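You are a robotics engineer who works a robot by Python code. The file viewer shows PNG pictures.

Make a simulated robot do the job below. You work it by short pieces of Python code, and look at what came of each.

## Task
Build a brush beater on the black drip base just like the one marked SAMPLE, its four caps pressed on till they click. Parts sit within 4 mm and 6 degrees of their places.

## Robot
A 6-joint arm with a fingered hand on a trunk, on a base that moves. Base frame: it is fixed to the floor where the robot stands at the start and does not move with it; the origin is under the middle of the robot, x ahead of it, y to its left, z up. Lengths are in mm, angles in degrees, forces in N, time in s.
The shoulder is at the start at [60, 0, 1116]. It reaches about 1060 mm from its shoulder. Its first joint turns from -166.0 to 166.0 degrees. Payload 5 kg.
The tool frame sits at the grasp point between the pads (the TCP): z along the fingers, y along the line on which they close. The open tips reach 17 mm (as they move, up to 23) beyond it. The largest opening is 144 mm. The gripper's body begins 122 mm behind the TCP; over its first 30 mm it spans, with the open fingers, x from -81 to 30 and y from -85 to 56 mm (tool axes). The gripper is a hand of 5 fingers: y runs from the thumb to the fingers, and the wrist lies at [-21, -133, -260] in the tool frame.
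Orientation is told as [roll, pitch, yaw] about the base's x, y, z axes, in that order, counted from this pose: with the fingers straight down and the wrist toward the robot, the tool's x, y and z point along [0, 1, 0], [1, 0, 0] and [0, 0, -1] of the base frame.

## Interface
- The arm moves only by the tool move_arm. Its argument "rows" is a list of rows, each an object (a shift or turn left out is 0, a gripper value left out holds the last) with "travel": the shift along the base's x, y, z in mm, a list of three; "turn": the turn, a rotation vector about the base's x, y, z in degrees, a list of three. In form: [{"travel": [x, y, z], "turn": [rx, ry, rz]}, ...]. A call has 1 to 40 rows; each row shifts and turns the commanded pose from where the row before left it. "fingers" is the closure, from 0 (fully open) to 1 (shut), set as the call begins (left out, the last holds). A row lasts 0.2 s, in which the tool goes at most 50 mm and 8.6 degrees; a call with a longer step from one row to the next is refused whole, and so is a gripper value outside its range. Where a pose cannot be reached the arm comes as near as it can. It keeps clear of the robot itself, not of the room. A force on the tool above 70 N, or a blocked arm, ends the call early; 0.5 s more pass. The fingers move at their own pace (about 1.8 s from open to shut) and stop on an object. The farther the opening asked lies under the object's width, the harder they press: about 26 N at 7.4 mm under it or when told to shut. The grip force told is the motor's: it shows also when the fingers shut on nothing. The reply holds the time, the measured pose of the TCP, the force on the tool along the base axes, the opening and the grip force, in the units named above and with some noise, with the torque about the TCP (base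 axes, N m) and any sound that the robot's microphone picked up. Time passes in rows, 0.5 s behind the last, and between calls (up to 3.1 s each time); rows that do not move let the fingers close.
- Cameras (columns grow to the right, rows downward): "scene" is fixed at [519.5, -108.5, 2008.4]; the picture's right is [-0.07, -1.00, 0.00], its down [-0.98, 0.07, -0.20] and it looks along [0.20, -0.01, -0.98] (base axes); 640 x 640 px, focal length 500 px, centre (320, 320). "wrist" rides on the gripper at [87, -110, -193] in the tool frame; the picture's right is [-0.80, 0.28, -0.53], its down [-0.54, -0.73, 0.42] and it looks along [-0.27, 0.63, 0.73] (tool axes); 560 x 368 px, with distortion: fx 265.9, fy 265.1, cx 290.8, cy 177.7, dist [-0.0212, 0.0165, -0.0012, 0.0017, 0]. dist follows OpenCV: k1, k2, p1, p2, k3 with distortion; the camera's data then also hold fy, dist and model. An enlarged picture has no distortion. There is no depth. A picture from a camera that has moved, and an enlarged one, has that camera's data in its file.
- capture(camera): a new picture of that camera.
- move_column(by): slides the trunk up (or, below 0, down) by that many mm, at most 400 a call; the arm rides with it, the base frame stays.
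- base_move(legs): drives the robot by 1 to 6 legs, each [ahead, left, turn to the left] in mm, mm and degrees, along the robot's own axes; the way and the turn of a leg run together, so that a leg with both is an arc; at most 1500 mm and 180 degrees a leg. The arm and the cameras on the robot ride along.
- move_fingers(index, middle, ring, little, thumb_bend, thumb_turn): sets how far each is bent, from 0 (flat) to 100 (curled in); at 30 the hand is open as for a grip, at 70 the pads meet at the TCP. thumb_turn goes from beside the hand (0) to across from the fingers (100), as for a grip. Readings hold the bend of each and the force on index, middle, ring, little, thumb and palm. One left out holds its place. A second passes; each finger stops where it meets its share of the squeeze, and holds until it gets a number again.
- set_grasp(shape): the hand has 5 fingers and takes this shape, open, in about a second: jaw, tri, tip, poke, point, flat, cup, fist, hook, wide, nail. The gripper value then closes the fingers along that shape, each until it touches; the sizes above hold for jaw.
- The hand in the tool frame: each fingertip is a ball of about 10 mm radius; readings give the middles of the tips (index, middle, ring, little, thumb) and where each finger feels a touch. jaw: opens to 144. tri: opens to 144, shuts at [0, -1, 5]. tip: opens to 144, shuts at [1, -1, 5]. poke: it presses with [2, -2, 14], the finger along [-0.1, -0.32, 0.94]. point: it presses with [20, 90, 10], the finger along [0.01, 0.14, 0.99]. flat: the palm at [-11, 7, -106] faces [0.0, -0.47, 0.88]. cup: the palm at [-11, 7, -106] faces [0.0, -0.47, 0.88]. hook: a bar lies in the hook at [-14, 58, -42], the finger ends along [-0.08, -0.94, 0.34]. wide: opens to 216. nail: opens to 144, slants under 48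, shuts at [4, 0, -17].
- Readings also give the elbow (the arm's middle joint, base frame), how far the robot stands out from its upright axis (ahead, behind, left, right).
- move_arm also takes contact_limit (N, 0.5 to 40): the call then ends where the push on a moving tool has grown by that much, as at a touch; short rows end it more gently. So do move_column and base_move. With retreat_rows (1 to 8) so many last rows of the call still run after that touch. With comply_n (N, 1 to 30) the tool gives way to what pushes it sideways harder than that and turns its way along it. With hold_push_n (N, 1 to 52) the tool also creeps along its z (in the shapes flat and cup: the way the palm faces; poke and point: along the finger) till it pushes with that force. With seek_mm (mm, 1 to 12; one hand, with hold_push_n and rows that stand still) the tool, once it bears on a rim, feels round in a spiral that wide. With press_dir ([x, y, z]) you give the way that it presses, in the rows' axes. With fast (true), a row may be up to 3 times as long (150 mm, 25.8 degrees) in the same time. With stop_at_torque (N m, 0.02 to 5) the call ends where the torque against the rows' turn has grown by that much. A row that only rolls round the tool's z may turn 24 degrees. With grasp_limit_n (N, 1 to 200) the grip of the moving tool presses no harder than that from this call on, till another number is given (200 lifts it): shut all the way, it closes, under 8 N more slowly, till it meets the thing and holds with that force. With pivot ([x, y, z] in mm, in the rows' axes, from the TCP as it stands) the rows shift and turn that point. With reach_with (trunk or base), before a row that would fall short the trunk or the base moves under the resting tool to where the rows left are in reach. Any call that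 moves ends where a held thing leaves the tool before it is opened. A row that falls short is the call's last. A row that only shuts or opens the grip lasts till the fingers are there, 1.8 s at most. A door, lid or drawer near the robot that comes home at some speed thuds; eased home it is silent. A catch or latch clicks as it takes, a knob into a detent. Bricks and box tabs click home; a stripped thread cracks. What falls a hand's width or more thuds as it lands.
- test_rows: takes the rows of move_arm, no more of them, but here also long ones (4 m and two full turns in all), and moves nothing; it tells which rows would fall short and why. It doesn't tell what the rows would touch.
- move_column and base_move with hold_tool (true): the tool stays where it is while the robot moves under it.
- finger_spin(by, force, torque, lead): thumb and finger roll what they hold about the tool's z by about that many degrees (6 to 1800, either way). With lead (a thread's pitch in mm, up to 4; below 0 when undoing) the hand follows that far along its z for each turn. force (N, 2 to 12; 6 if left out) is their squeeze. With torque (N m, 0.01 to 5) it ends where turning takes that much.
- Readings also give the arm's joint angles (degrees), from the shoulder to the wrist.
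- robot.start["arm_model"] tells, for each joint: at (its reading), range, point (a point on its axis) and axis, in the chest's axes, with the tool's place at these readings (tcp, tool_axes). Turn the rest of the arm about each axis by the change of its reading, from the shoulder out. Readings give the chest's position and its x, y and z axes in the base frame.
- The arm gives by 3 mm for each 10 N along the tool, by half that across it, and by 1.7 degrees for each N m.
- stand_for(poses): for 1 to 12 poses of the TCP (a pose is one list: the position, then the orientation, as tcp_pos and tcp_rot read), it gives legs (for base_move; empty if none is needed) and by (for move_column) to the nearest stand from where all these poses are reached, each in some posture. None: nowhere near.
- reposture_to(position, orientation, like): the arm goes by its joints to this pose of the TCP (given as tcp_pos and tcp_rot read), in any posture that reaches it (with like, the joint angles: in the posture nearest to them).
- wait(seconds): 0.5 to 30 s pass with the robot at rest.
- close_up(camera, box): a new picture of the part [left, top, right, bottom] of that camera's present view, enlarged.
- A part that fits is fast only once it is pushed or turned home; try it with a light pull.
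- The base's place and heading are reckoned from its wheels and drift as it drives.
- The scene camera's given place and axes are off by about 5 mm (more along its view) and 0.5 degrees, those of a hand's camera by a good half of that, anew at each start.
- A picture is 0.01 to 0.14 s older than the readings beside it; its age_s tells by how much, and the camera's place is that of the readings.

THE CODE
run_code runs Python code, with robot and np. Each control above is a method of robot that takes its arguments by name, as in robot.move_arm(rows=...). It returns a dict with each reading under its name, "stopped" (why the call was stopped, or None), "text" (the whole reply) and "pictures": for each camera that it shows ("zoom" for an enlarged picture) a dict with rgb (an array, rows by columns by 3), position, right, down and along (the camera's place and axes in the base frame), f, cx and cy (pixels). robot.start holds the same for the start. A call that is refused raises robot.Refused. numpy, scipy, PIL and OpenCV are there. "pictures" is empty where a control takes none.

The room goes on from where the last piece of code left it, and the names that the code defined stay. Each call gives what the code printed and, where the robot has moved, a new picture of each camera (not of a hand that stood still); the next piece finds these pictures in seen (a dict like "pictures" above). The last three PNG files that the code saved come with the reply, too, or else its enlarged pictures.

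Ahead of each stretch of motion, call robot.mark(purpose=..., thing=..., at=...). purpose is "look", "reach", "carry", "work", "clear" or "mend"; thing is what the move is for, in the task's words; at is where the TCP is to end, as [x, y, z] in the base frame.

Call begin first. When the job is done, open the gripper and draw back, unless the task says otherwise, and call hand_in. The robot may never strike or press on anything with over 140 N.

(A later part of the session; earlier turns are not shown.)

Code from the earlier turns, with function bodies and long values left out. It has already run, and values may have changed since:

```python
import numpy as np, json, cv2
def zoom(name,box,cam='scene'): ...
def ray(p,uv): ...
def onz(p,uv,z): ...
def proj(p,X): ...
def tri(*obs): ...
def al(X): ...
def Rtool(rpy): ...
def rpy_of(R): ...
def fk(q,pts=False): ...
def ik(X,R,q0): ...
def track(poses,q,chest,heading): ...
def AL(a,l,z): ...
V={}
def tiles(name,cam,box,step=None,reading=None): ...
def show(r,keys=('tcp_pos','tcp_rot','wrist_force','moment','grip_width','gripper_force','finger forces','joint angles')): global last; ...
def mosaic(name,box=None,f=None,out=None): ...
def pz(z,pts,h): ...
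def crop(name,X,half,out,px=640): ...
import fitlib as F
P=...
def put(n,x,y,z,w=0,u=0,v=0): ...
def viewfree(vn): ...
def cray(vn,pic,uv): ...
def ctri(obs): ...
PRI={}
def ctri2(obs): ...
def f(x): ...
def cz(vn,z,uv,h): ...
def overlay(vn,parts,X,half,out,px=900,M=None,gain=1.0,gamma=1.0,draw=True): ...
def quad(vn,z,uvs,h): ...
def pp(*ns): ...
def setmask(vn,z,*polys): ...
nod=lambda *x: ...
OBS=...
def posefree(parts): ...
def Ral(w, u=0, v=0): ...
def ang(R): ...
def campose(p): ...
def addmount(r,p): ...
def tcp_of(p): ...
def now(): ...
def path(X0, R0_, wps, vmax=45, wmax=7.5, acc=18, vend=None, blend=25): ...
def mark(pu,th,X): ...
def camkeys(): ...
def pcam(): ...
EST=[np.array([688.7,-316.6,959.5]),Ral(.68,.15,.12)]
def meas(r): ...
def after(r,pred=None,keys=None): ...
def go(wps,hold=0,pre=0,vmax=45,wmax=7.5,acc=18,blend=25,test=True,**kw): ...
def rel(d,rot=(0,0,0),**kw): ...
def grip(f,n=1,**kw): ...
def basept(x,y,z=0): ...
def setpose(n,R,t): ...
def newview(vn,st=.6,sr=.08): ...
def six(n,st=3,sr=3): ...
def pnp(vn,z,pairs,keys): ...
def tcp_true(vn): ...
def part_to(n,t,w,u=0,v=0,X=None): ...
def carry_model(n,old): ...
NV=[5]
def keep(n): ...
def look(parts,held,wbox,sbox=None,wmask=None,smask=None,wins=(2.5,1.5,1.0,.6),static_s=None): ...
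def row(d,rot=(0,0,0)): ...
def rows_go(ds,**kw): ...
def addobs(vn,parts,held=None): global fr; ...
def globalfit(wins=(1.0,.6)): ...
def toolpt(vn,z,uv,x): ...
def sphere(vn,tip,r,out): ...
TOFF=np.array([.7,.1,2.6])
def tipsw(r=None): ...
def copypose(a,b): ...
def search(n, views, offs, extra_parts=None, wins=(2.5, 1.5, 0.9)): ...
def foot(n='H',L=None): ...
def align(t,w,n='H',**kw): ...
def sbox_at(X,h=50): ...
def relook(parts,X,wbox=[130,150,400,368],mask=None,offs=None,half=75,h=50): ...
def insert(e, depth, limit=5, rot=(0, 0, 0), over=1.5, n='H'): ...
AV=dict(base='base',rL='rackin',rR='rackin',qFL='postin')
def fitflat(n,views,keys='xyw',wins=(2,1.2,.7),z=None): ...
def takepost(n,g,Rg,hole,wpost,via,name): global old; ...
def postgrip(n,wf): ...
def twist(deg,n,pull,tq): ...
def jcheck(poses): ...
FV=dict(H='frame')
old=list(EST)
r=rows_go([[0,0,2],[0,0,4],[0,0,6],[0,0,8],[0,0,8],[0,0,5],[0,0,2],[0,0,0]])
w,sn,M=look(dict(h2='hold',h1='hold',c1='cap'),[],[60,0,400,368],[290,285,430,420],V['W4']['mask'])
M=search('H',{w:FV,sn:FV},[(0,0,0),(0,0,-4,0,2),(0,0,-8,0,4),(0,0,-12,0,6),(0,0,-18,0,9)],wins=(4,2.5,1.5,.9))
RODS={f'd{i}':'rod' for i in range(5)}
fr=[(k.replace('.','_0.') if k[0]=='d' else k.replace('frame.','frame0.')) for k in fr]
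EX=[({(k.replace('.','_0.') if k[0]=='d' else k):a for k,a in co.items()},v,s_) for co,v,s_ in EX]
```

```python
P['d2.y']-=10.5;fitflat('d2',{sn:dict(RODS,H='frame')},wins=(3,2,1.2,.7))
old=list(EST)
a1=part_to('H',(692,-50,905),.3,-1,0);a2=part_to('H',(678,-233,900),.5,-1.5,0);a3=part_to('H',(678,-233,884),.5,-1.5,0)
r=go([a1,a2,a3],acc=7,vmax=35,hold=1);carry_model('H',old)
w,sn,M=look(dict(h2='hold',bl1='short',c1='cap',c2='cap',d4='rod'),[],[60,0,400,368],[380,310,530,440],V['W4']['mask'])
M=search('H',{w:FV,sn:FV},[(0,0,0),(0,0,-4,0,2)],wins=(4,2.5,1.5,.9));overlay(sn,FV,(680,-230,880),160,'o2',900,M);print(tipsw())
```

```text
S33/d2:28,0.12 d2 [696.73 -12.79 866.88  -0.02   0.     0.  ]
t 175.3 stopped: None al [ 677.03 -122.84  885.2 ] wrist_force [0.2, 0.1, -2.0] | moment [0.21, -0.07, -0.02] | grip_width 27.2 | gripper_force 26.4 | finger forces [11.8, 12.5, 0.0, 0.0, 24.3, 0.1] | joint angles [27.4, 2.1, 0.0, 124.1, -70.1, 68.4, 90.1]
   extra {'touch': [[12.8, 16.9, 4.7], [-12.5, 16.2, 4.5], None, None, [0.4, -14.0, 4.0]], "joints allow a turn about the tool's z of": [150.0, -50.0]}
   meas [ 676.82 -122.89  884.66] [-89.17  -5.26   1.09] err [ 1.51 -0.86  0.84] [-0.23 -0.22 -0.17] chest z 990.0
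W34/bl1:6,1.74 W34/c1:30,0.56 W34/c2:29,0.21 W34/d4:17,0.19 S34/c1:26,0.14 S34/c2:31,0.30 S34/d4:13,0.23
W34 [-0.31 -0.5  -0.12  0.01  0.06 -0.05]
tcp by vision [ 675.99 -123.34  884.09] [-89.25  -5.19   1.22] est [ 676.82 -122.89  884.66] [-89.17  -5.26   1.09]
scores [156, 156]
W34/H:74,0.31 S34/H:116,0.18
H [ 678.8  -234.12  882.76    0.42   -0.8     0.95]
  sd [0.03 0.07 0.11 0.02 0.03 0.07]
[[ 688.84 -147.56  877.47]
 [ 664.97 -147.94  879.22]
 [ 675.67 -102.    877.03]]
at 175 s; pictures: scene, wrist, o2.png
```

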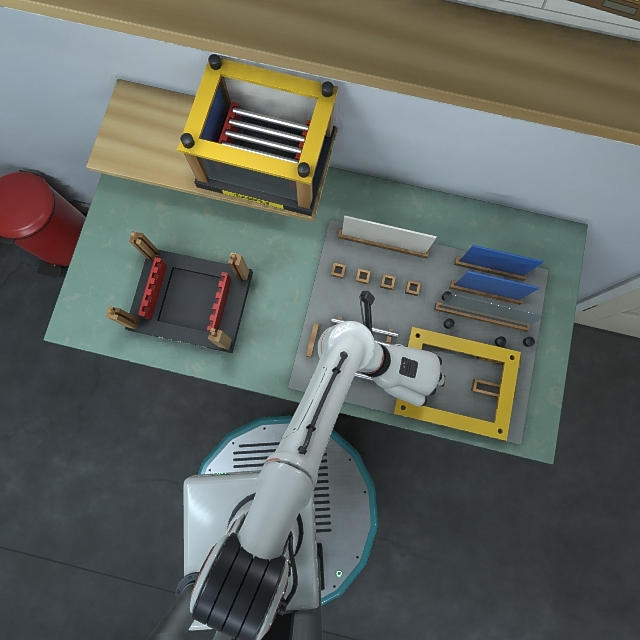

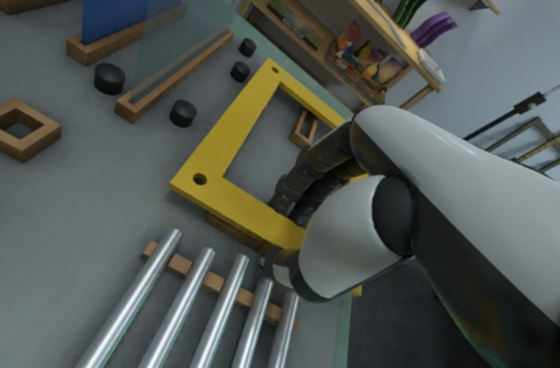

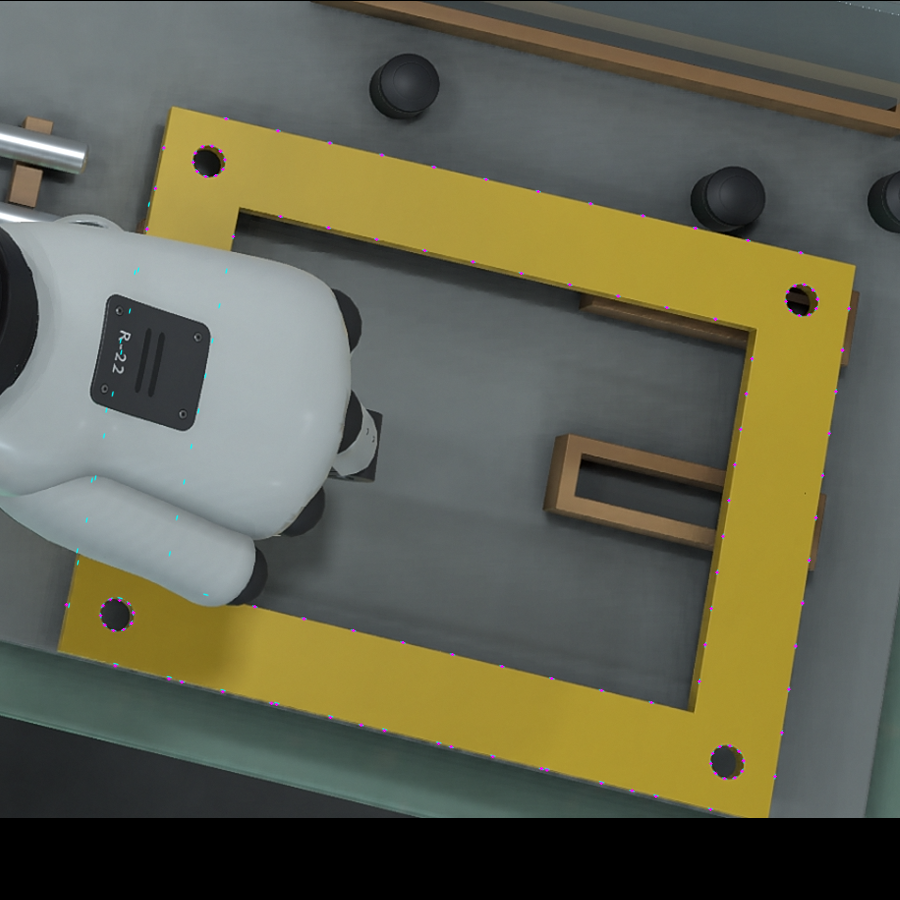

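```python
r=rows_go([([0,1,-2],[0,0,-0]),([0,0,-2],[0,-.7,0]),[0,0,-2],[0,0,-1.5],[0,0,-1.5],[0,0,-1]],contact_limit=3);print(tipsw())
mark('clear','yellow frame',EST[0]+[0,0,45])
r=grip(1-37/144)
PITCH=22
def rodgrip(n,dz=0):
    R=Ral(P[n+'.w'],0,PITCH);mid=np.array([P[n+'.x']+1.0,P[n+'.y'],P[n+'.z']+4.5+dz]);return mid-R@(np.array([0,-.7,4.4])+TOFF),R
g,Rg=rodgrip('d4');print(g);jcheck([(EST[0]+[0,0,45],EST[1]),(g+[0,0,40],Rg),(g,Rg),(rodgrip('d0')[0],Rg),((740,150,1040),Ral(1,0,5))])
mark('reach','far rod',g)
X=EST[0]
r=go([(X+[0,0,45],EST[1]),(g+[0,0,50],Rg),(g+[0,0,24],Rg)],acc=9,blend=20,hold=1);print(r['fingertips'])
tiles('S35','scene',[385,310,530,440]);put('frame',679,-233,875.7,.4,-1,0);M=search('frame',{'S35':dict(frame='frame')},[(0,0,0)])
w,sn,M=look(dict(h2='hold',h1='hold',frame='frame',**RODS),[],[60,0,400,368],None,V['W3']['mask']);overlay(w,dict(RODS,frame='frame'),(740,10,875),75,'o1',900,M);print(tipsw())
```

```text
t 176.9 stopped: stopped in row 6: the force on the tool changed by as much as was asked; the commanded pose now lies on the row's line, as far along as the tool got al [ 676.77 -121.66  876.7 ] wrist_force [-0.4, 0.7, -1.0] | moment [0.2, -0.05, 0.03] | grip_width 27.2 | gripper_force 26.1 | finger forces [11.9, 12.1, 0.1, 0.0, 24.9, 0.0] | joint angles [27.3, 2.4, 0.0, 124.9, -70.5, 67.2, 92.3]
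   extra {'touch': [[11.8, 17.6, 4.7], [-12.9, 15.5, 5.4], None, None, [1.1, -14.6, 4.1]], "joints allow a turn about the tool's z of": [150.0, -50.0], 'stopped in row 6': "the force on the tool changed by as much as was asked; the commanded pose now lies on the row's line, as far along as the tool got"}
   meas [ 676.4  -121.48  876.3 ] [-89.26  -5.28   0.51] err [0.41 0.86 2.21] [-0.09 -0.01  0.02] chest z 990.0
[[ 689.33 -145.7   869.88]
 [ 665.45 -146.09  871.34]
 [ 677.65 -100.31  868.3 ]]
t 178.2 stopped: None al [ 676.82 -122.17  878.  ] wrist_force [0.1, -0.7, 2.5] | moment [0.04, -0.02, 0.0] | grip_width 35.9 | gripper_force 0.1 | finger forces [0.1, 0.0, 0.0, 0.0, 2.4, 0.0] | joint angles [27.3, 2.3, 0.0, 125.0, -70.4, 67.2, 92.2]
   extra {'mean force': [-0.07, -0.57, 1.32], 'touch': [None, None, None, None, [4.5, -31.4, 13.9]], "joints allow a turn about the tool's z of": [150.0, -50.0]}
   meas [ 676.7  -121.63  877.19] [-89.26  -5.2    0.6 ] err [ 0.31 -0.15  0.89] [ 0.08  0.09 -0.  ] chest z 990.0
   tips [[12.3, 29.3, 6.4], [-12.6, 29.3, 5.9], [-36.1, -5.1, -93.3], [-52.8, -8.6, -100.2], [1.4, -26.1, 3.4]]
[756.83  -4.62 877.65]
[ 677. -122.  922.] [-89.  -5.   1.] [ 28.  -1. 122. -69.  72.  84.] 0.0
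[757.  -5. 918.] [ 0.  0. 22.] [ 33.  10. 103. -11.  62. -35.] 0.0
[757.  -5. 878.] [ 0.  0. 22.] [ 33.  12. 106.  -9.  56. -34.] 0.0
[647.  -7. 878.] [ 0.  0. 22.] [ 38.  -4. 125.  -6.  53. -39.] 0.0
[ 740  150 1040] [1. 0. 5.] [ 14. -12. 112. -16.  56. -12.] 0.0
t 182.9 stopped: None al [756.91  -4.23 903.2 ] wrist_force [0.3, 0.5, -0.3] | moment [0.01, 0.04, 0.02] | grip_width 35.9 | gripper_force 0.2 | finger forces [0.0, 0.0, 0.1, 0.0, 0.0, 0.1] | joint angles [33.0, 10.2, 0.0, 104.6, -10.4, 59.7, -35.0]
   extra {"joints allow a turn about the tool's z of": [130.0, -100.0]}
   meas [756.24  -4.08 903.17] [ 0.57  0.1  22.18] err [-0.59  0.54  1.53] [0.14 0.18 0.08] chest z 990.0
[[12.3, 29.3, 6.4], [-12.6, 29.3, 5.9], [-35.7, -9.7, -79.2], [-51.7, -12.6, -88.1], [-0.6, -28.5, 3.7]]
scores [131]
S35/frame:139,0.11
frame [ 678.86 -232.08  875.68    0.45   -0.95   -0.74]
  sd [0.08 0.13 0.58 0.03 0.14 0.17]
W35/h2:50,0.93 W35/h1:46,0.87 W35/d0:13,1.11 W35/d1:11,2.19 W35/d2:16,0.26 W35/d3:7,0.69 W35/d4:8,0.67
W35 [ 1.14 -0.26  2.19 -0.03  0.11  0.01]
tcp by vision [756.32  -4.31 905.34] [ 0.61  0.09 22.37] est [756.24  -4.08 903.17] [ 0.57  0.1  22.18]
[[779.96   9.02 885.9 ]
 [780.39 -15.88 886.22]
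 [727.66  -4.52 910.32]]
at 183 s; pictures: scene, wrist, o1.png
```

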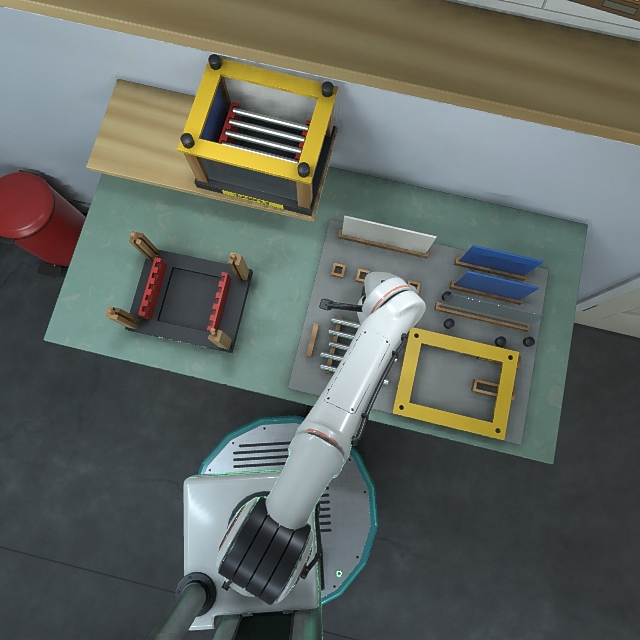

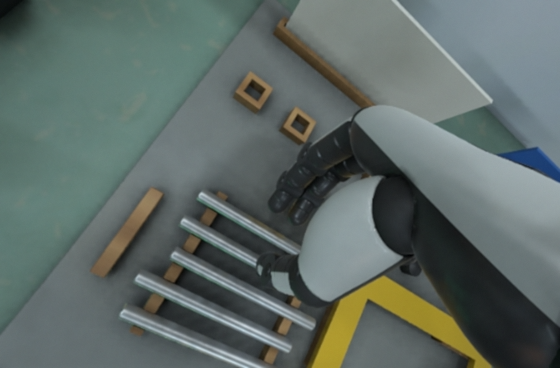

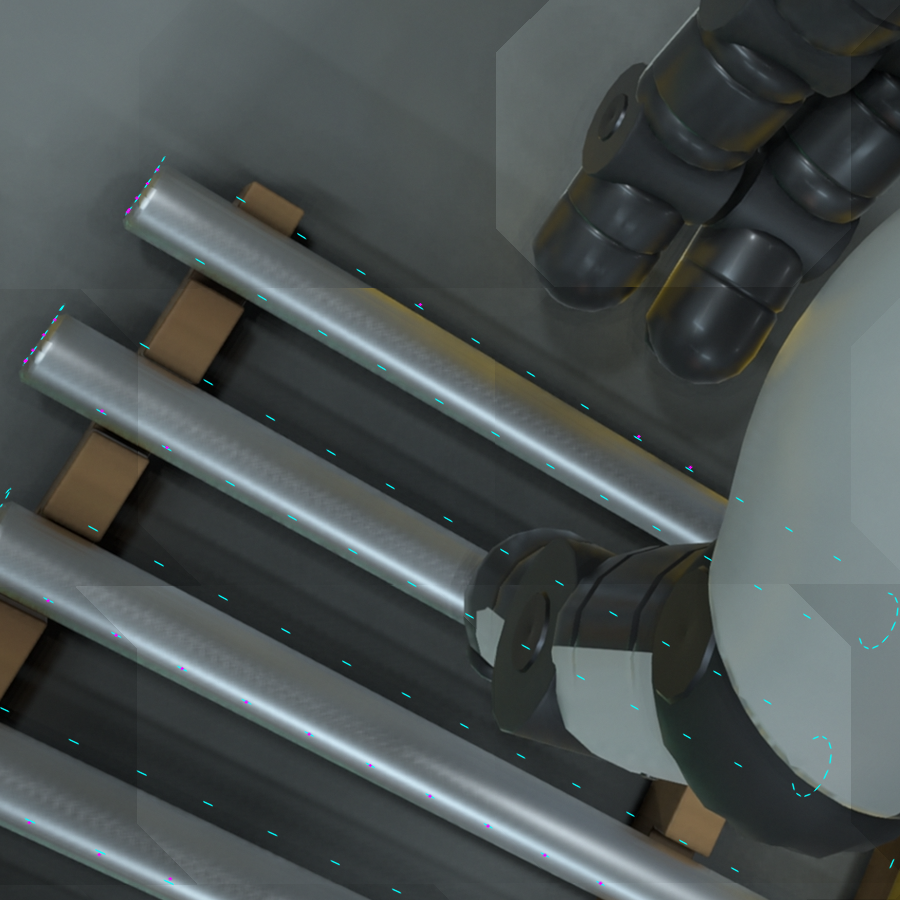

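```python
tiles(w,'wrist',[270,0,500,130]);tiles(w,'wrist',[300,260,500,368])
RV=dict(h2='hold',h1='hold',frame='frame',white='long',**RODS)
keys=newview(w,3,.3)
for win in (4,3,2,1.2,.7):
    M=F.measure(P,V,{w:{k:v for k,v in RV.items() if v!='rod'}},win);F.solve(P,V,M,keys,PRI,it=4,c=win)
print(F.report(P,V,M),np.array([P[k] for k in keys]))
for n in RODS: fitflat(n,{w:RV},wins=(2.5,1.5,1,.7))
overlay(w,RV,(760,0,875),140,'o1',1000,M);EST[:]=tcp_true(w);print(EST[0],ang(EST[1]),tipsw())
```

```text
W35/h2:48,0.16 W35/h1:46,0.19 W35/white:24,0.17 [ 2.23 -0.23 -0.99 -0.06 -0.02 -0.03]
W35/d0:25,0.16 d0 [642.54  -5.78 866.88   0.44   0.     0.  ]
W35/d1:24,0.25 d1 [669.02  -4.63 866.88   0.21   0.     0.  ]
W35/d2:28,0.23 d2 [696.72 -12.88 866.88  -0.     0.     0.  ]
W35/d3:19,0.13 d3 [724.53  -4.03 866.87   0.12   0.     0.  ]
W35/d4:23,0.25 d4 [752.67  -4.05 866.88   0.5    0.     0.  ]
[757.84  -4.42 902.26] [ 0.56  0.08 22.24] [[781.53   8.89 882.87]
 [781.94 -16.01 883.21]
 [729.17  -4.6  907.18]]
at 183 s; pictures: o1.png
```

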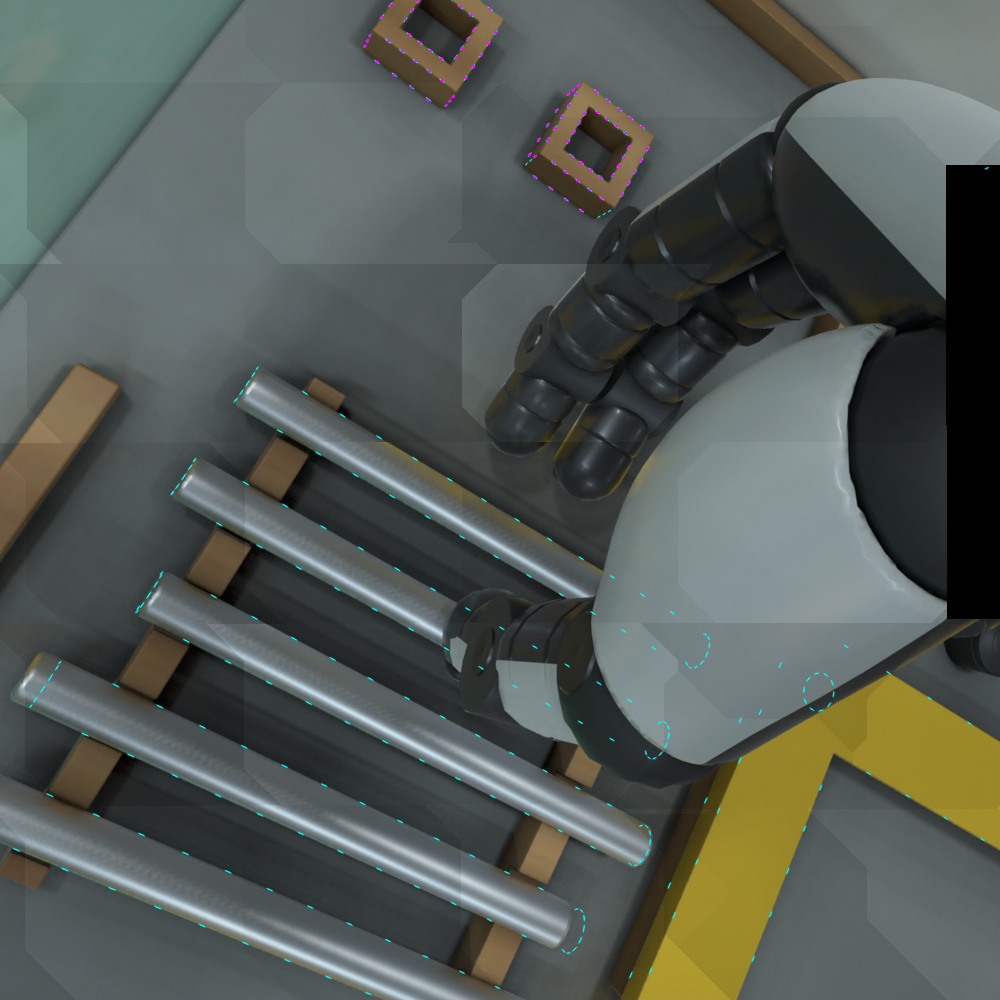

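```python
P['d1.y']+=4.5;fitflat('d1',{w:RV},wins=(2.5,1.5,1,.7))
def rodgrip(n,dz=0):
    R=Ral(P[n+'.w'],0,PITCH);mid=np.array([P[n+'.x']+1.9,P[n+'.y'],P[n+'.z']+4.9+dz]);return mid-R@(np.array([0,-.7,4.4])+TOFF),R
g,Rg=rodgrip('d4')
r=go([(g+[0,0,9],Rg),(g+[0,0,-1.5],Rg)],pre=2,acc=4,blend=2,fingers=.915,contact_limit=6);print(r['fingertips'],r.get('touch'));print(tipsw())
```

```text
W35/d1:38,0.37 d1 [669.01   0.52 866.88   0.2    0.     0.  ]
t 185.8 stopped: None al [757.03  -4.61 878.5 ] wrist_force [1.0, -0.8, 5.6] | moment [0.01, -0.06, 0.01] | grip_width 11.8 | gripper_force 0.1 | finger forces [4.0, 0.0, 0.0, 0.0, 0.8, 0.0] | joint angles [33.1, 11.5, 0.0, 106.5, -8.3, 55.3, -34.5]
   extra {'touch': [[7.3, 16.6, 17.4], None, None, None, [-0.3, -8.0, 8.1]], "joints allow a turn about the tool's z of": [140.0, -100.0]}
   meas [757.12  -4.68 878.96] [ 0.49  0.31 21.67] err [-0.64  0.06  2.41] [ 0.3  -0.33 -0.07] chest z 990.1
[[11.8, 14.6, 5.5], [-11.1, 16.1, 5.3], [-34.9, -9.9, -77.7], [-51.7, -12.6, -88.1], [0.5, -17.4, 3.2]] [[7.3, 16.6, 17.4], None, None, None, [-0.3, -8.0, 8.1]]
[[767.7    8.   866.11]
 [769.32 -14.88 865.55]
 [738.89  -3.62 879.97]]
at 186 s; pictures: scene, wrist
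```

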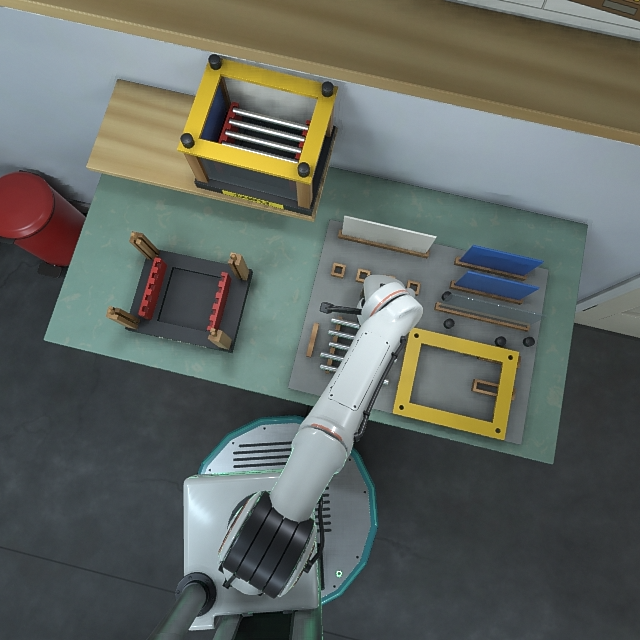

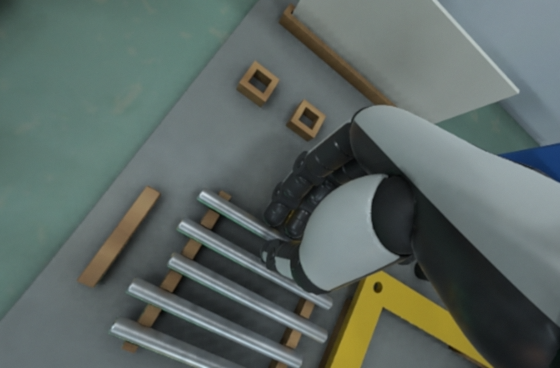

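```python
r=rows_go([([-.4,0,-.5],[0,-2,0]),([-.4,0,-.5],[0,-2,0])]);print(r['fingertips'],r.get('touch'));print(tipsw())
r=grip(1.0,n=2,grasp_limit_n=18);print(r.get('touch'));print(tipsw())
mark('carry','far rod',basept(52,0,57))
copypose('H','d4');old=list(EST)
r=rows_go([[0,0,2],[0,0,4],[0,0,6],[0,0,6],[0,0,4],[0,0,0]]);print(r['fingertips'],r.get('touch'));print(tipsw());carry_model('H',old)
w,sn,M=look(dict(h2='hold',h1='hold',white='long',d3='rod',d1='rod',d0='rod'),[],[100,0,400,368],None,V['W4']['mask']);overlay(w,dict(H='rod'),(750,15,890),70,'o1',900)
```

```text
t 186.7 stopped: None al [755.36  -4.3  878.8 ] wrist_force [1.4, 0.3, 6.7] | moment [0.07, 0.02, 0.01] | grip_width 13.6 | gripper_force 0.0 | finger forces [3.4, 0.1, 0.1, 0.0, 5.0, 0.1] | joint angles [33.7, 8.8, 0.0, 110.5, -4.8, 49.7, -34.9]
   extra {'touch': [[6.2, 16.5, 17.1], None, None, None, [3.2, -16.5, 10.8]], "joints allow a turn about the tool's z of": [150.0, -100.0]}
   meas [755.74  -4.5  878.37] [ 0.59  0.02 18.03] err [-0.58  0.19  0.41] [-0.26  0.36  0.13] chest z 990.0
[[12.5, 14.5, 5.6], [-11.1, 16.1, 5.3], [-34.9, -9.9, -77.7], [-51.7, -12.6, -88.1], [0.1, -16.4, 4.0]] [[6.2, 16.5, 17.1], None, None, None, [3.2, -16.5, 10.8]]
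[[767.3    8.78 865.96]
 [769.11 -14.81 865.62]
 [738.48  -3.93 876.88]]
t 188.0 stopped: None al [755.48  -4.37 880.  ] wrist_force [-0.5, -0.4, 5.5] | moment [0.04, 0.04, -0.02] | grip_width 9.4 | gripper_force 17.5 | finger forces [7.2, 7.6, 0.0, 0.0, 17.7, 0.0] | joint angles [33.7, 8.6, 0.0, 110.8, -4.7, 49.5, -34.9]
   extra {'mean force': [1.21, -0.21, 5.53], 'touch': [[11.8, 5.2, 6.9], [-12.8, 5.4, 7.7], None, None, [0.1, -5.1, 6.2]], "joints allow a turn about the tool's z of": [150.0, -100.0]}
   meas [755.25  -4.92 878.7 ] [ 0.49  0.02 17.87] err [-0.78 -0.33  0.53] [-0.15  0.02 -0.03] chest z 990.0
   tips [[12.2, 13.3, 5.0], [-12.9, 13.2, 4.0], [-35.0, -9.7, -86.4], [-50.7, -9.7, -95.8], [0.2, -14.2, 3.7]]
[[11.8, 5.2, 6.9], [-12.8, 5.4, 7.7], None, None, [0.1, -5.1, 6.2]]
[[765.95   8.28 867.14]
 [766.37 -16.82 868.01]
 [740.28  -3.98 876.76]]
t 189.3 stopped: None al [755.23  -4.55 899.2 ] wrist_force [-0.2, 0.9, -1.1] | moment [0.0, 0.01, -0.03] | grip_width 8.2 | gripper_force 18.7 | finger forces [7.1, 7.0, 0.0, 0.0, 14.4, 0.0] | joint angles [33.7, 7.4, 0.0, 109.2, -6.1, 52.8, -35.2]
   extra {'touch': [[12.0, 5.8, 7.4], [-12.6, 5.7, 6.8], None, None, [0.2, -5.3, 5.3]], "joints allow a turn about the tool's z of": [140.0, -100.0]}
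   meas [754.84  -4.44 898.35] [ 0.53  0.04 18.  ] err [-0.8   0.32 -2.08] [-0.05  0.14  0.02] chest z 990.0
[[12.2, 13.3, 5.0], [-12.9, 13.2, 4.0], [-36.7, -5.9, -92.4], [-53.5, -7.1, -100.2], [0.2, -14.2, 3.7]] [[12.0, 5.8, 7.4], [-12.6, 5.7, 6.8], None, None, [0.2, -5.3, 5.3]]
[[765.13   8.59 887.03]
 [765.56 -16.51 887.92]
 [739.48  -3.67 896.72]]
W36/h2:52,0.79 W36/h1:46,0.72 W36/white:4,0.24 W36/d3:20,1.32 W36/d1:21,1.20 W36/d0:13,2.28
W36 [ 0.77  0.08  1.6   0.03 -0.11 -0.25]
tcp by vision [755.29  -4.33 899.15] [ 0.34  0.13 17.98] est [754.84  -4.44 898.35] [ 0.53  0.04 18.  ]
at 189 s; pictures: scene, wrist, o1.png
```

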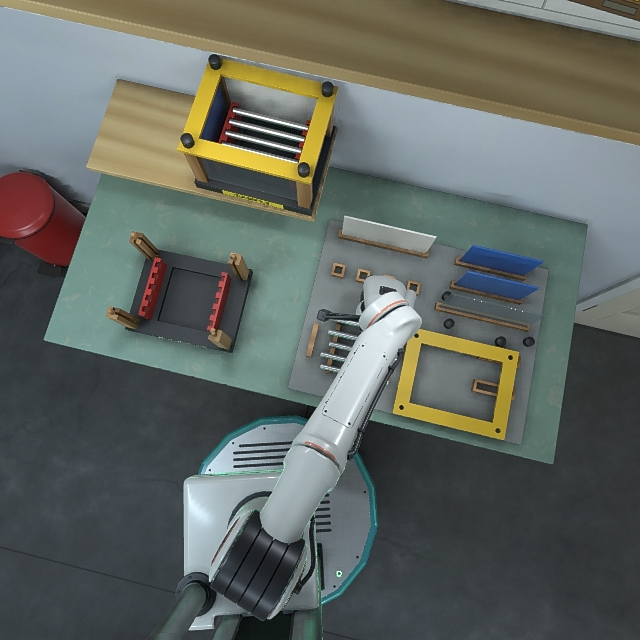

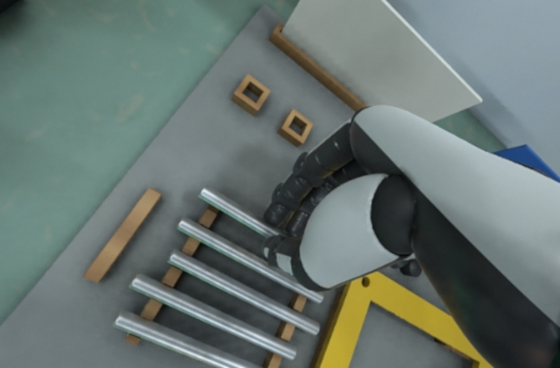

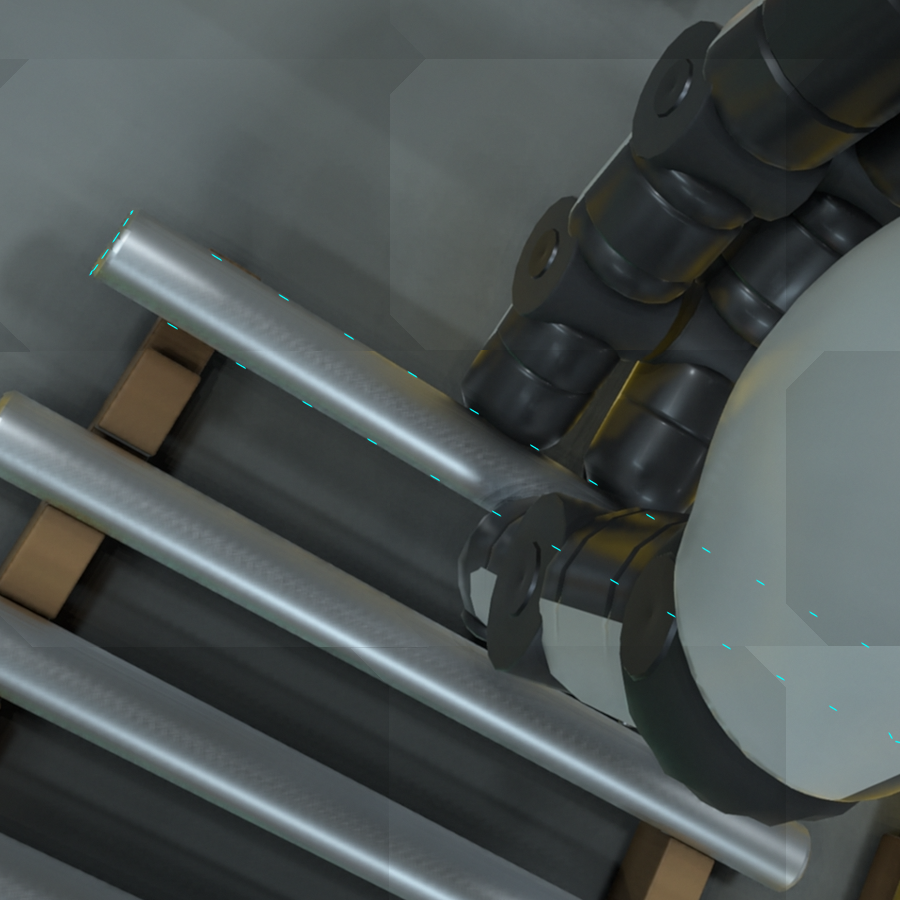

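```python
def look(parts,held,wbox,sbox=None,wmask=None,smask=None,wins=(3.5,2.5,1.5,1.0,.6),st=2.0):
    NV[0]+=1;w=f'W{NV[0]}';s=f'S{NV[0]}'
    for b in (wbox if isinstance(wbox[0],(list,tuple)) else [wbox]): tiles(w,'wrist',b)
    if wmask is not None: V[w]['mask']=wmask
    keys=newview(w,st,.12);best=None
    if sbox: tiles(s,'scene',sbox)
    for t0 in [(0,0,0),(1.5,0,-1),(-1,1,0),(0,-1.5,1)]:
        for k,a in zip(keys,list(t0)+[0,0,0]): P[k]=float(a)
        for win in wins:
            M=F.measure(P,V,{w:parts},win);F.solve(P,V,M,keys,PRI,it=3,c=win)
        sc=sum(np.exp(-(F.resid(P,V,m)/.7)**2).sum() for m in M)
        if best is None or sc>best[0]: best=(sc,[P[k] for k in keys],M)
    P.update(zip(keys,best[1]));M=best[2]
    print(F.report(P,V,M),'|',w,np.array(best[1]))
    X,R=tcp_true(w);print('tcp by vision',X,ang(R),'est',EST[0],ang(EST[1]));EST[:]=[X,R]
    return w,s,M
def relook(parts,X,wbox=[130,150,400,368],mask=None,offs=None,half=75,h=50,sbox=None,wins=(2.5,1.5,.9)):
    old=list(EST)
    w,sn,M=look({k:v for k,v in parts.items() if k!='H'},[],wbox,sbox or sbox_at(X,h),mask or V['W4']['mask'])
    carry_model('H',old)
    M=search('H',{w:parts,sn:parts},offs or [(0,0,0),(1,0,0),(-1,0,0),(0,1,0),(0,-1,0)],wins=wins)
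    overlay(w,parts,X,half,'o1',800,M,1.4);overlay(sn,parts,X,half,'o2',700,M,1.3);return w,sn
def notch(k):
    RL,tL=F.pose(P,'rL');RR,tR=F.pose(P,'rR');a=tL+RL@[0,-k*P['rP'],0];b=tR+RR@[0,k*P['rP'],0];d=a-b
    return (a+b)/2,np.degrees(np.arctan2(-d[0],d[1]))
def rod_to(t,w,pitch=None):
    # bring the held rod's axis to t with yaw w, level; roll about the rod is free
    RH,tH=F.pose(P,'H');ax=RH[:,1];ax2=F.rv((0,0,w))[:,1];c=np.cross(ax,ax2);D=F.rv(c/max(np.linalg.norm(c),1e-9)*np.degrees(np.arcsin(np.linalg.norm(c))))
    if pitch is not None: D=F.rv(ax2*(pitch-ang(D@EST[1])[2]))@D
    return np.array(t,float)+D@(EST[0]-tH),D@EST[1]
def rodcarry(old):
    carry_model('H',old);RH,tH=F.pose(P,'H');ax=RH[:,1];put('H',*tH,np.degrees(np.arctan2(-ax[0],ax[1])),np.degrees(np.arcsin(ax[2])),0)
n4,wn=notch(2);print(n4,wn)
old=list(EST);X=EST[0];e=rod_to(n4+[0,0,14],wn,0)
r=go([(X+[0,20,110],Ral(.8,0,14)),((765,150,1055),Ral(1,0,8)),(e[0]+[0,0,110],e[1]),e],acc=10,blend=40,hold=2);rodcarry(old);print(r['fingertips'],r.get('touch'))
BV=dict(AV,H='rod')
w,sn=relook(BV,n4+[0,0,10],wbox=[100,100,400,368],half=110,sbox=[135,235,245,335],offs=[(a,0,0,b) for a in(-1.5,0,1.5) for b in(-1,1)]);print('rod-notch',F.pose(P,'H')[1]-n4,P['H.w']-wn,'in tool',EST[1].T@(F.pose(P,'H')[1]-EST[0]))
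```

```text
[770.43 407.15 920.61] 1.5855819084536886
t 194.0 stopped: None al [768.88 407.15 946.8 ] wrist_force [-0.7, 0.6, -0.7] | moment [0.0, 0.02, 0.0] | grip_width 8.4 | gripper_force 17.3 | finger forces [7.1, 6.9, 0.1, 0.0, 14.2, 0.1] | joint angles [-18.5, 6.2, 0.0, 107.7, -44.2, 45.0, 43.6]
   extra {'mean force': [0.19, 0.03, -0.59], 'touch': [[12.1, 6.3, 7.3], [-11.7, 6.4, 7.4], None, None, [0.6, -7.1, 6.0]], "joints allow a turn about the tool's z of": [110.0, -20.0]}
   meas [769.33 406.77 946.49] [1.52 0.36 0.13] err [-0.58  0.26 -0.92] [0.02 0.12 0.05] chest z 990.5
[[12.2, 13.3, 5.0], [-12.0, 13.0, 5.5], [-36.7, -5.9, -92.4], [-53.5, -7.1, -100.2], [0.2, -14.2, 3.7]] [[12.1, 6.3, 7.3], [-11.7, 6.4, 7.4], None, None, [0.6, -7.1, 6.0]]
W37/base:54,0.89 W37/rL:60,0.56 W37/rR:39,0.46 W37/qFL:79,0.67 W37/qFR:2,1.01 | W37 [ 0.15  0.61 -1.26 -0.   -0.19 -0.07]
tcp by vision [770.47 406.86 945.3 ] [1.47 0.31 0.05] est [769.62 406.64 946.95] [1.5  0.35 0.07]
scores [19, 18, 16, 15, 13, 11]
W37/H:17,0.89 S37/H:20,0.31
H [771.93 407.83 929.24   0.59  -0.32  -0.  ]
  sd [0.27 0.09 0.56 0.29 0.55 4.94]
rod-notch [1.5  0.68 8.63] -0.9995167727304426 in tool [ 0.85  1.5  16.06]
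at 194 s; pictures: scene, wrist, o1.png, o2.png
```

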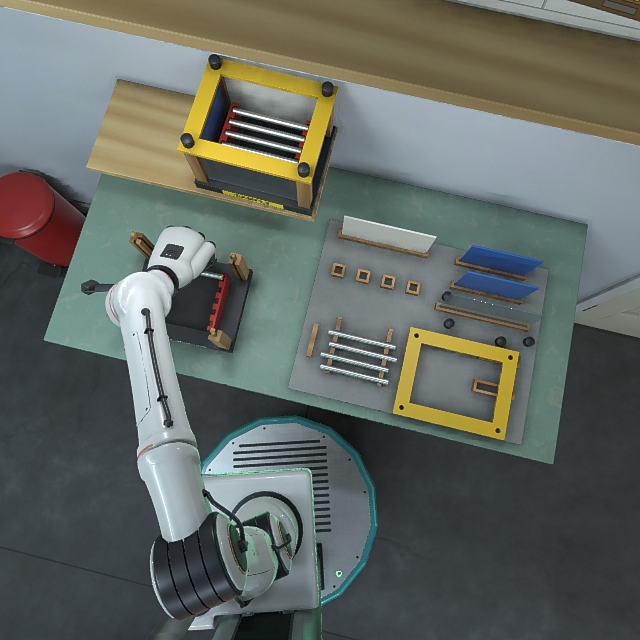

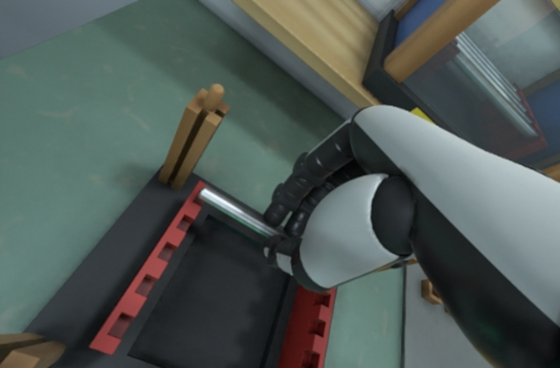

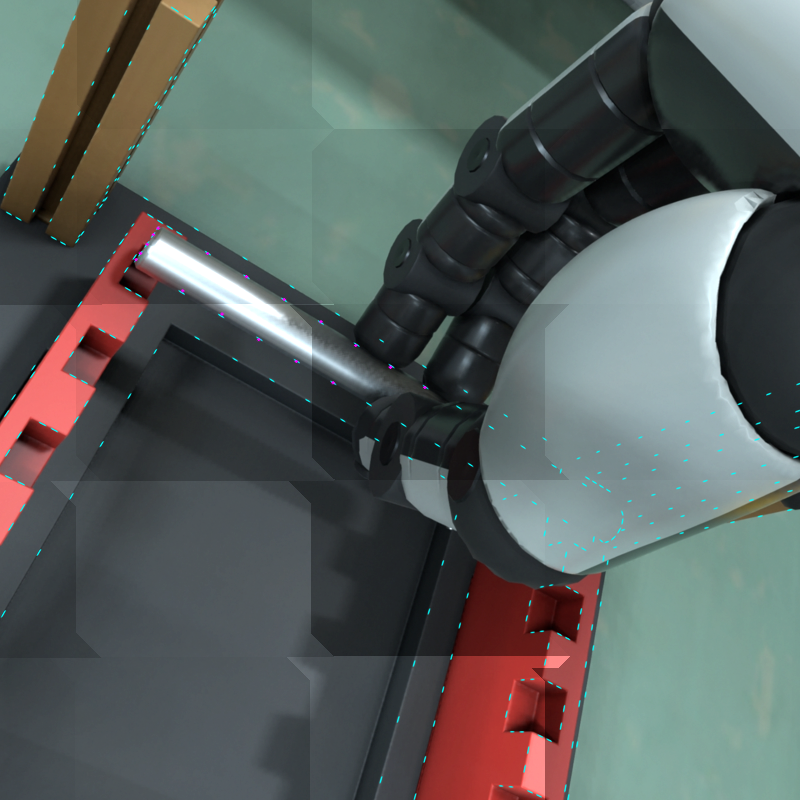

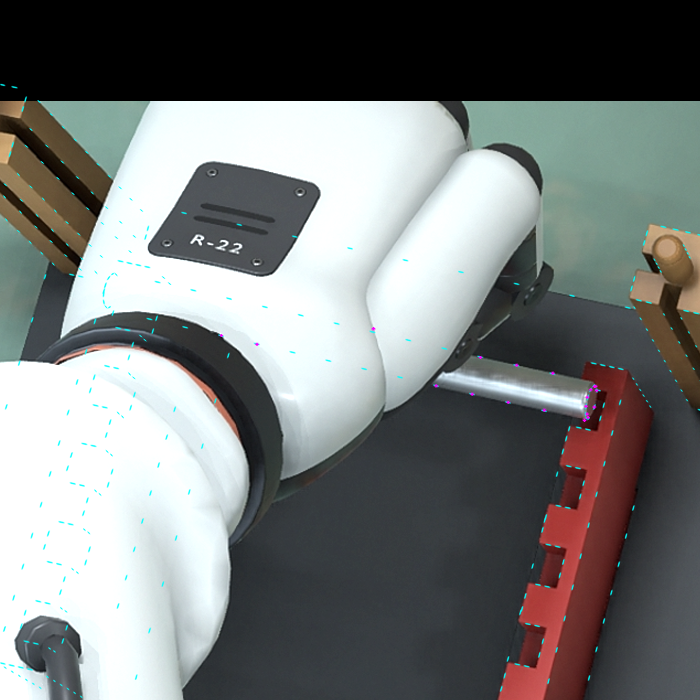

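```python
AVF=dict(AV)
oo={'S30':AVF,'W37':AVF,'W29':{k:v for k,v in AVF.items() if k!='qNR'},'W27':{k:v for k,v in AVF.items() if k!='qNR'},'W22':dict(base='base',rL='rackin',rR='rackin',qFL='postin'),'W19':dict(base='base',rL='rackin',rR='rackin'),'W16':dict(base='base',rL='rackin',rR='rackin'),'W5':dict(base='base'),'W8':dict(base='base'),'S0':dict(base='base')}
keys=[vn+'.'+a+c for vn in oo if vn[0]=='W' for a in 'tr' for c in '012']
for k in keys: PRI[k]=(0,1.2 if '.t' in k else .1)
for n in AVF: six(n,3,1)
keys+=[n+'.'+k for n in AVF for k in ('xyzw' if n=='base' else 'xyzwuv')]+['bX','bY','bt','brx','bry','rH','rn']
for win in (1.2,.8,.6):
    M=F.measure(P,V,oo,win);sd=F.solve(P,V,M,keys,PRI,it=4,c=win)
print(F.report(P,V,M));pp(*AVF);print({k:round(P[k],2) for k in keys[-7:]});print([(vn,np.array([P[vn+'.t'+c] for c in '012'])) for vn in oo if vn[0]=='W'])
EST[:]=tcp_true(w);n4,wn=notch(2)
M=search('H',{w:BV,sn:BV},[(a,0,z) for a in(-1,1) for z in(0,3,5)]);print('rod-notch',F.pose(P,'H')[1]-n4,P['H.w']-wn,'in tool',EST[1].T@(F.pose(P,'H')[1]-EST[0]))
overlay(w,BV,n4+[0,50,8],45,'o1',900,M,1.3);overlay(sn,BV,n4+[0,-60,8],35,'o2',700,M,1.3)
```

```text
S30/base:101,0.25 S30/rL:106,0.11 S30/rR:65,0.28 S30/qFL:87,0.21 S30/qFR:74,0.12 S30/qNL:75,0.15 S30/qNR:56,0.12 W37/base:54,0.44 W37/rL:60,0.50 W37/rR:39,0.28 W37/qFL:79,0.39 W37/qFR:2,2.62 W29/base:44,0.51 W29/rL:52,0.18 W29/rR:2,0.75 W29/qFR:10,0.12 W29/qNL:34,0.17 W27/base:39,0.35 W27/rL:12,0.18 W27/rR:10,0.17 W27/qFR:45,0.13 W27/qNL:59,0.20 W22/base:75,0.33 W22/rR:37,0.22 W22/qFL:52,0.25 W19/base:46,0.21 W19/rR:67,0.26 W16/base:54,0.20 W16/rL:40,0.26 W16/rR:36,0.15 W5/base:64,0.26 W8/base:57,0.29 S0/base:200,0.19
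base [718.39 405.43 871.     1.67   0.     0.  ]
rL [716.19 483.13 921.01  91.65  -0.02  -0.07]
rR [720.52 327.57 921.05 -87.99  -0.01  -0.02]
qFL [798.52 515.58 991.04 -87.67   0.03  -0.09]
qFR [804.21 299.88 991.59 181.27   0.01  -0.03]
qNL [632.08 511.35 991.12   1.9    0.16   0.02]
qNR [638.67 295.17 990.66  89.39   0.08  -0.04]
{'bX': 100.02, 'bY': 124.94, 'bt': 24.13, 'brx': 66.23, 'bry': 58.24, 'rH': 51.62, 'rn': 13.28}
[('W37', array([ 0.44,  0.21, -0.59])), ('W29', array([0.09, 1.19, 0.12])), ('W27', array([-0.77,  0.4 , -0.23])), ('W22', array([0.45, 0.27, 0.92])), ('W19', array([ 1.09,  0.28, -0.49])), ('W16', array([ 0.86,  0.08, -0.35])), ('W5', array([ 0.03,  0.14, -0.54])), ('W8', array([-0.11, -0.09, -0.28]))]
scores [18, 17, 17, 16, 13, 10]
W37/H:17,1.04 S37/H:20,0.30
H [771.86 407.71 929.64   0.54  -0.39  -0.07]
  sd [0.26 0.09 0.56 0.28 0.54 4.94]
rod-notch [1.51 0.7  8.57] -1.0545091309180836 in tool [ 0.84  1.48 16.04]
at 194 s; pictures: o1.png, o2.png
```

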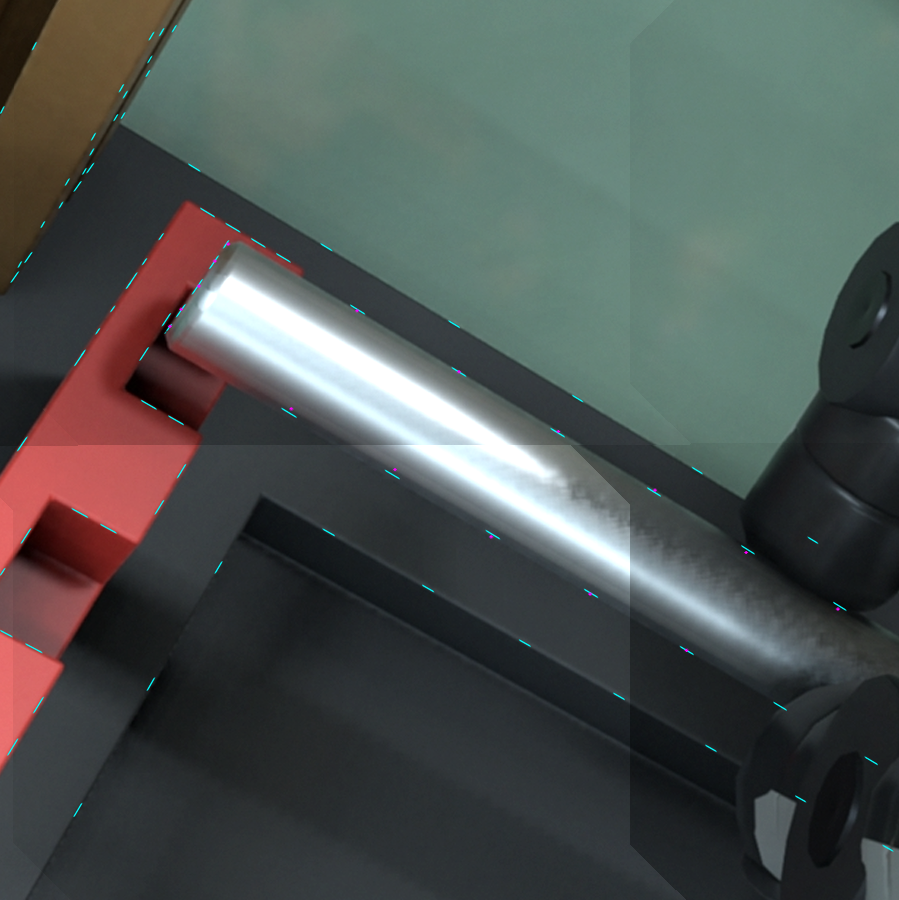

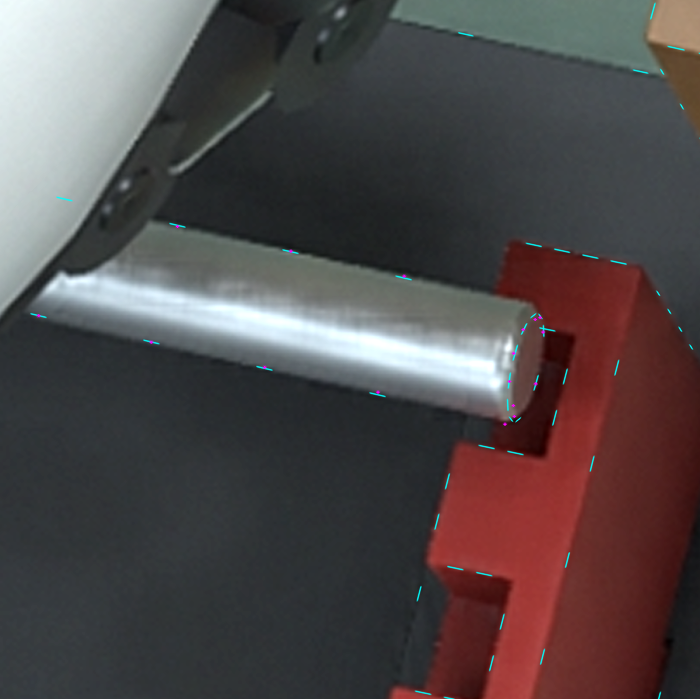

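```python
z0=EST[0][2];old=list(EST)
r=rows_go([([-.6,-.6,-1],[.3,0,.7]),[0,0,-2],[0,0,-2],[0,0,-2],[0,0,-3],[0,0,-3],[0,0,-3],[0,0,-2],[0,0,-2],[0,0,-1.5]],contact_limit=4);print(z0-EST[0][2],r['fingertips'],r.get('touch'));rodcarry(old)
w,sn=relook(BV,n4,wbox=[100,100,400,368],half=110,sbox=[135,235,245,335],offs=[(0,0,z) for z in(-2,0,2,4)]);print('rod-notch',F.pose(P,'H')[1]-n4,P['H.w']-wn,'in tool',EST[1].T@(F.pose(P,'H')[1]-EST[0]))
```

```text
t 197.0 stopped: stopped in row 10: the force on the tool changed by as much as was asked; the commanded pose now lies on the row's line, as far along as the tool got al [768.75 404.9  927.5 ] wrist_force [0.4, 0.9, 0.8] | moment [0.01, -0.06, -0.01] | grip_width 8.3 | gripper_force 17.7 | finger forces [7.6, 6.7, 0.1, 0.1, 13.8, 0.1] | joint angles [-18.3, 6.8, 0.0, 109.9, -45.1, 41.4, 46.2]
   extra {'touch': [[11.7, 5.7, 7.0], [-12.4, 6.0, 7.2], None, None, [-0.1, -5.3, 7.3]], "joints allow a turn about the tool's z of": [120.0, -20.0], 'stopped in row 10': "the force on the tool changed by as much as was asked; the commanded pose now lies on the row's line, as far along as the tool got"}
   meas [768.75 404.17 927.5 ] [ 2.36  0.28 -0.18] err [-1.11 -1.96  3.32] [-0.38 -0.35  0.15] chest z 990.5
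18.176735147643058 [[12.2, 13.3, 5.0], [-12.0, 13.0, 5.5], [-36.7, -5.9, -92.4], [-53.5, -7.1, -100.2], [0.2, -12.8, 3.6]] [[11.7, 5.7, 7.0], [-12.4, 6.0, 7.2], None, None, [-0.1, -5.3, 7.3]]
W38/base:41,0.36 W38/rL:54,0.92 W38/rR:37,0.74 W38/qFL:63,0.46 W38/qFR:1,2.25 | W38 [ 1.46  1.12 -1.78  0.11 -0.03  0.04]
tcp by vision [770.35 404.99 925.62] [ 2.36  0.36 -0.1 ] est [768.75 404.17 927.5 ] [ 2.36  0.28 -0.18]
scores [11, 11, 8, 4]
W38/H:11,1.16 S38/H:10,0.26
H [771.1  405.96 910.09   1.55   1.2    0.12]
  sd [0.4  9.53 0.69 0.33 0.77 4.94]
rod-notch [  0.75  -1.05 -10.98] -0.048421048205175676 in tool [ 0.84  0.76 15.53]
at 197 s; pictures: scene, wrist, o1.png, o2.png
```

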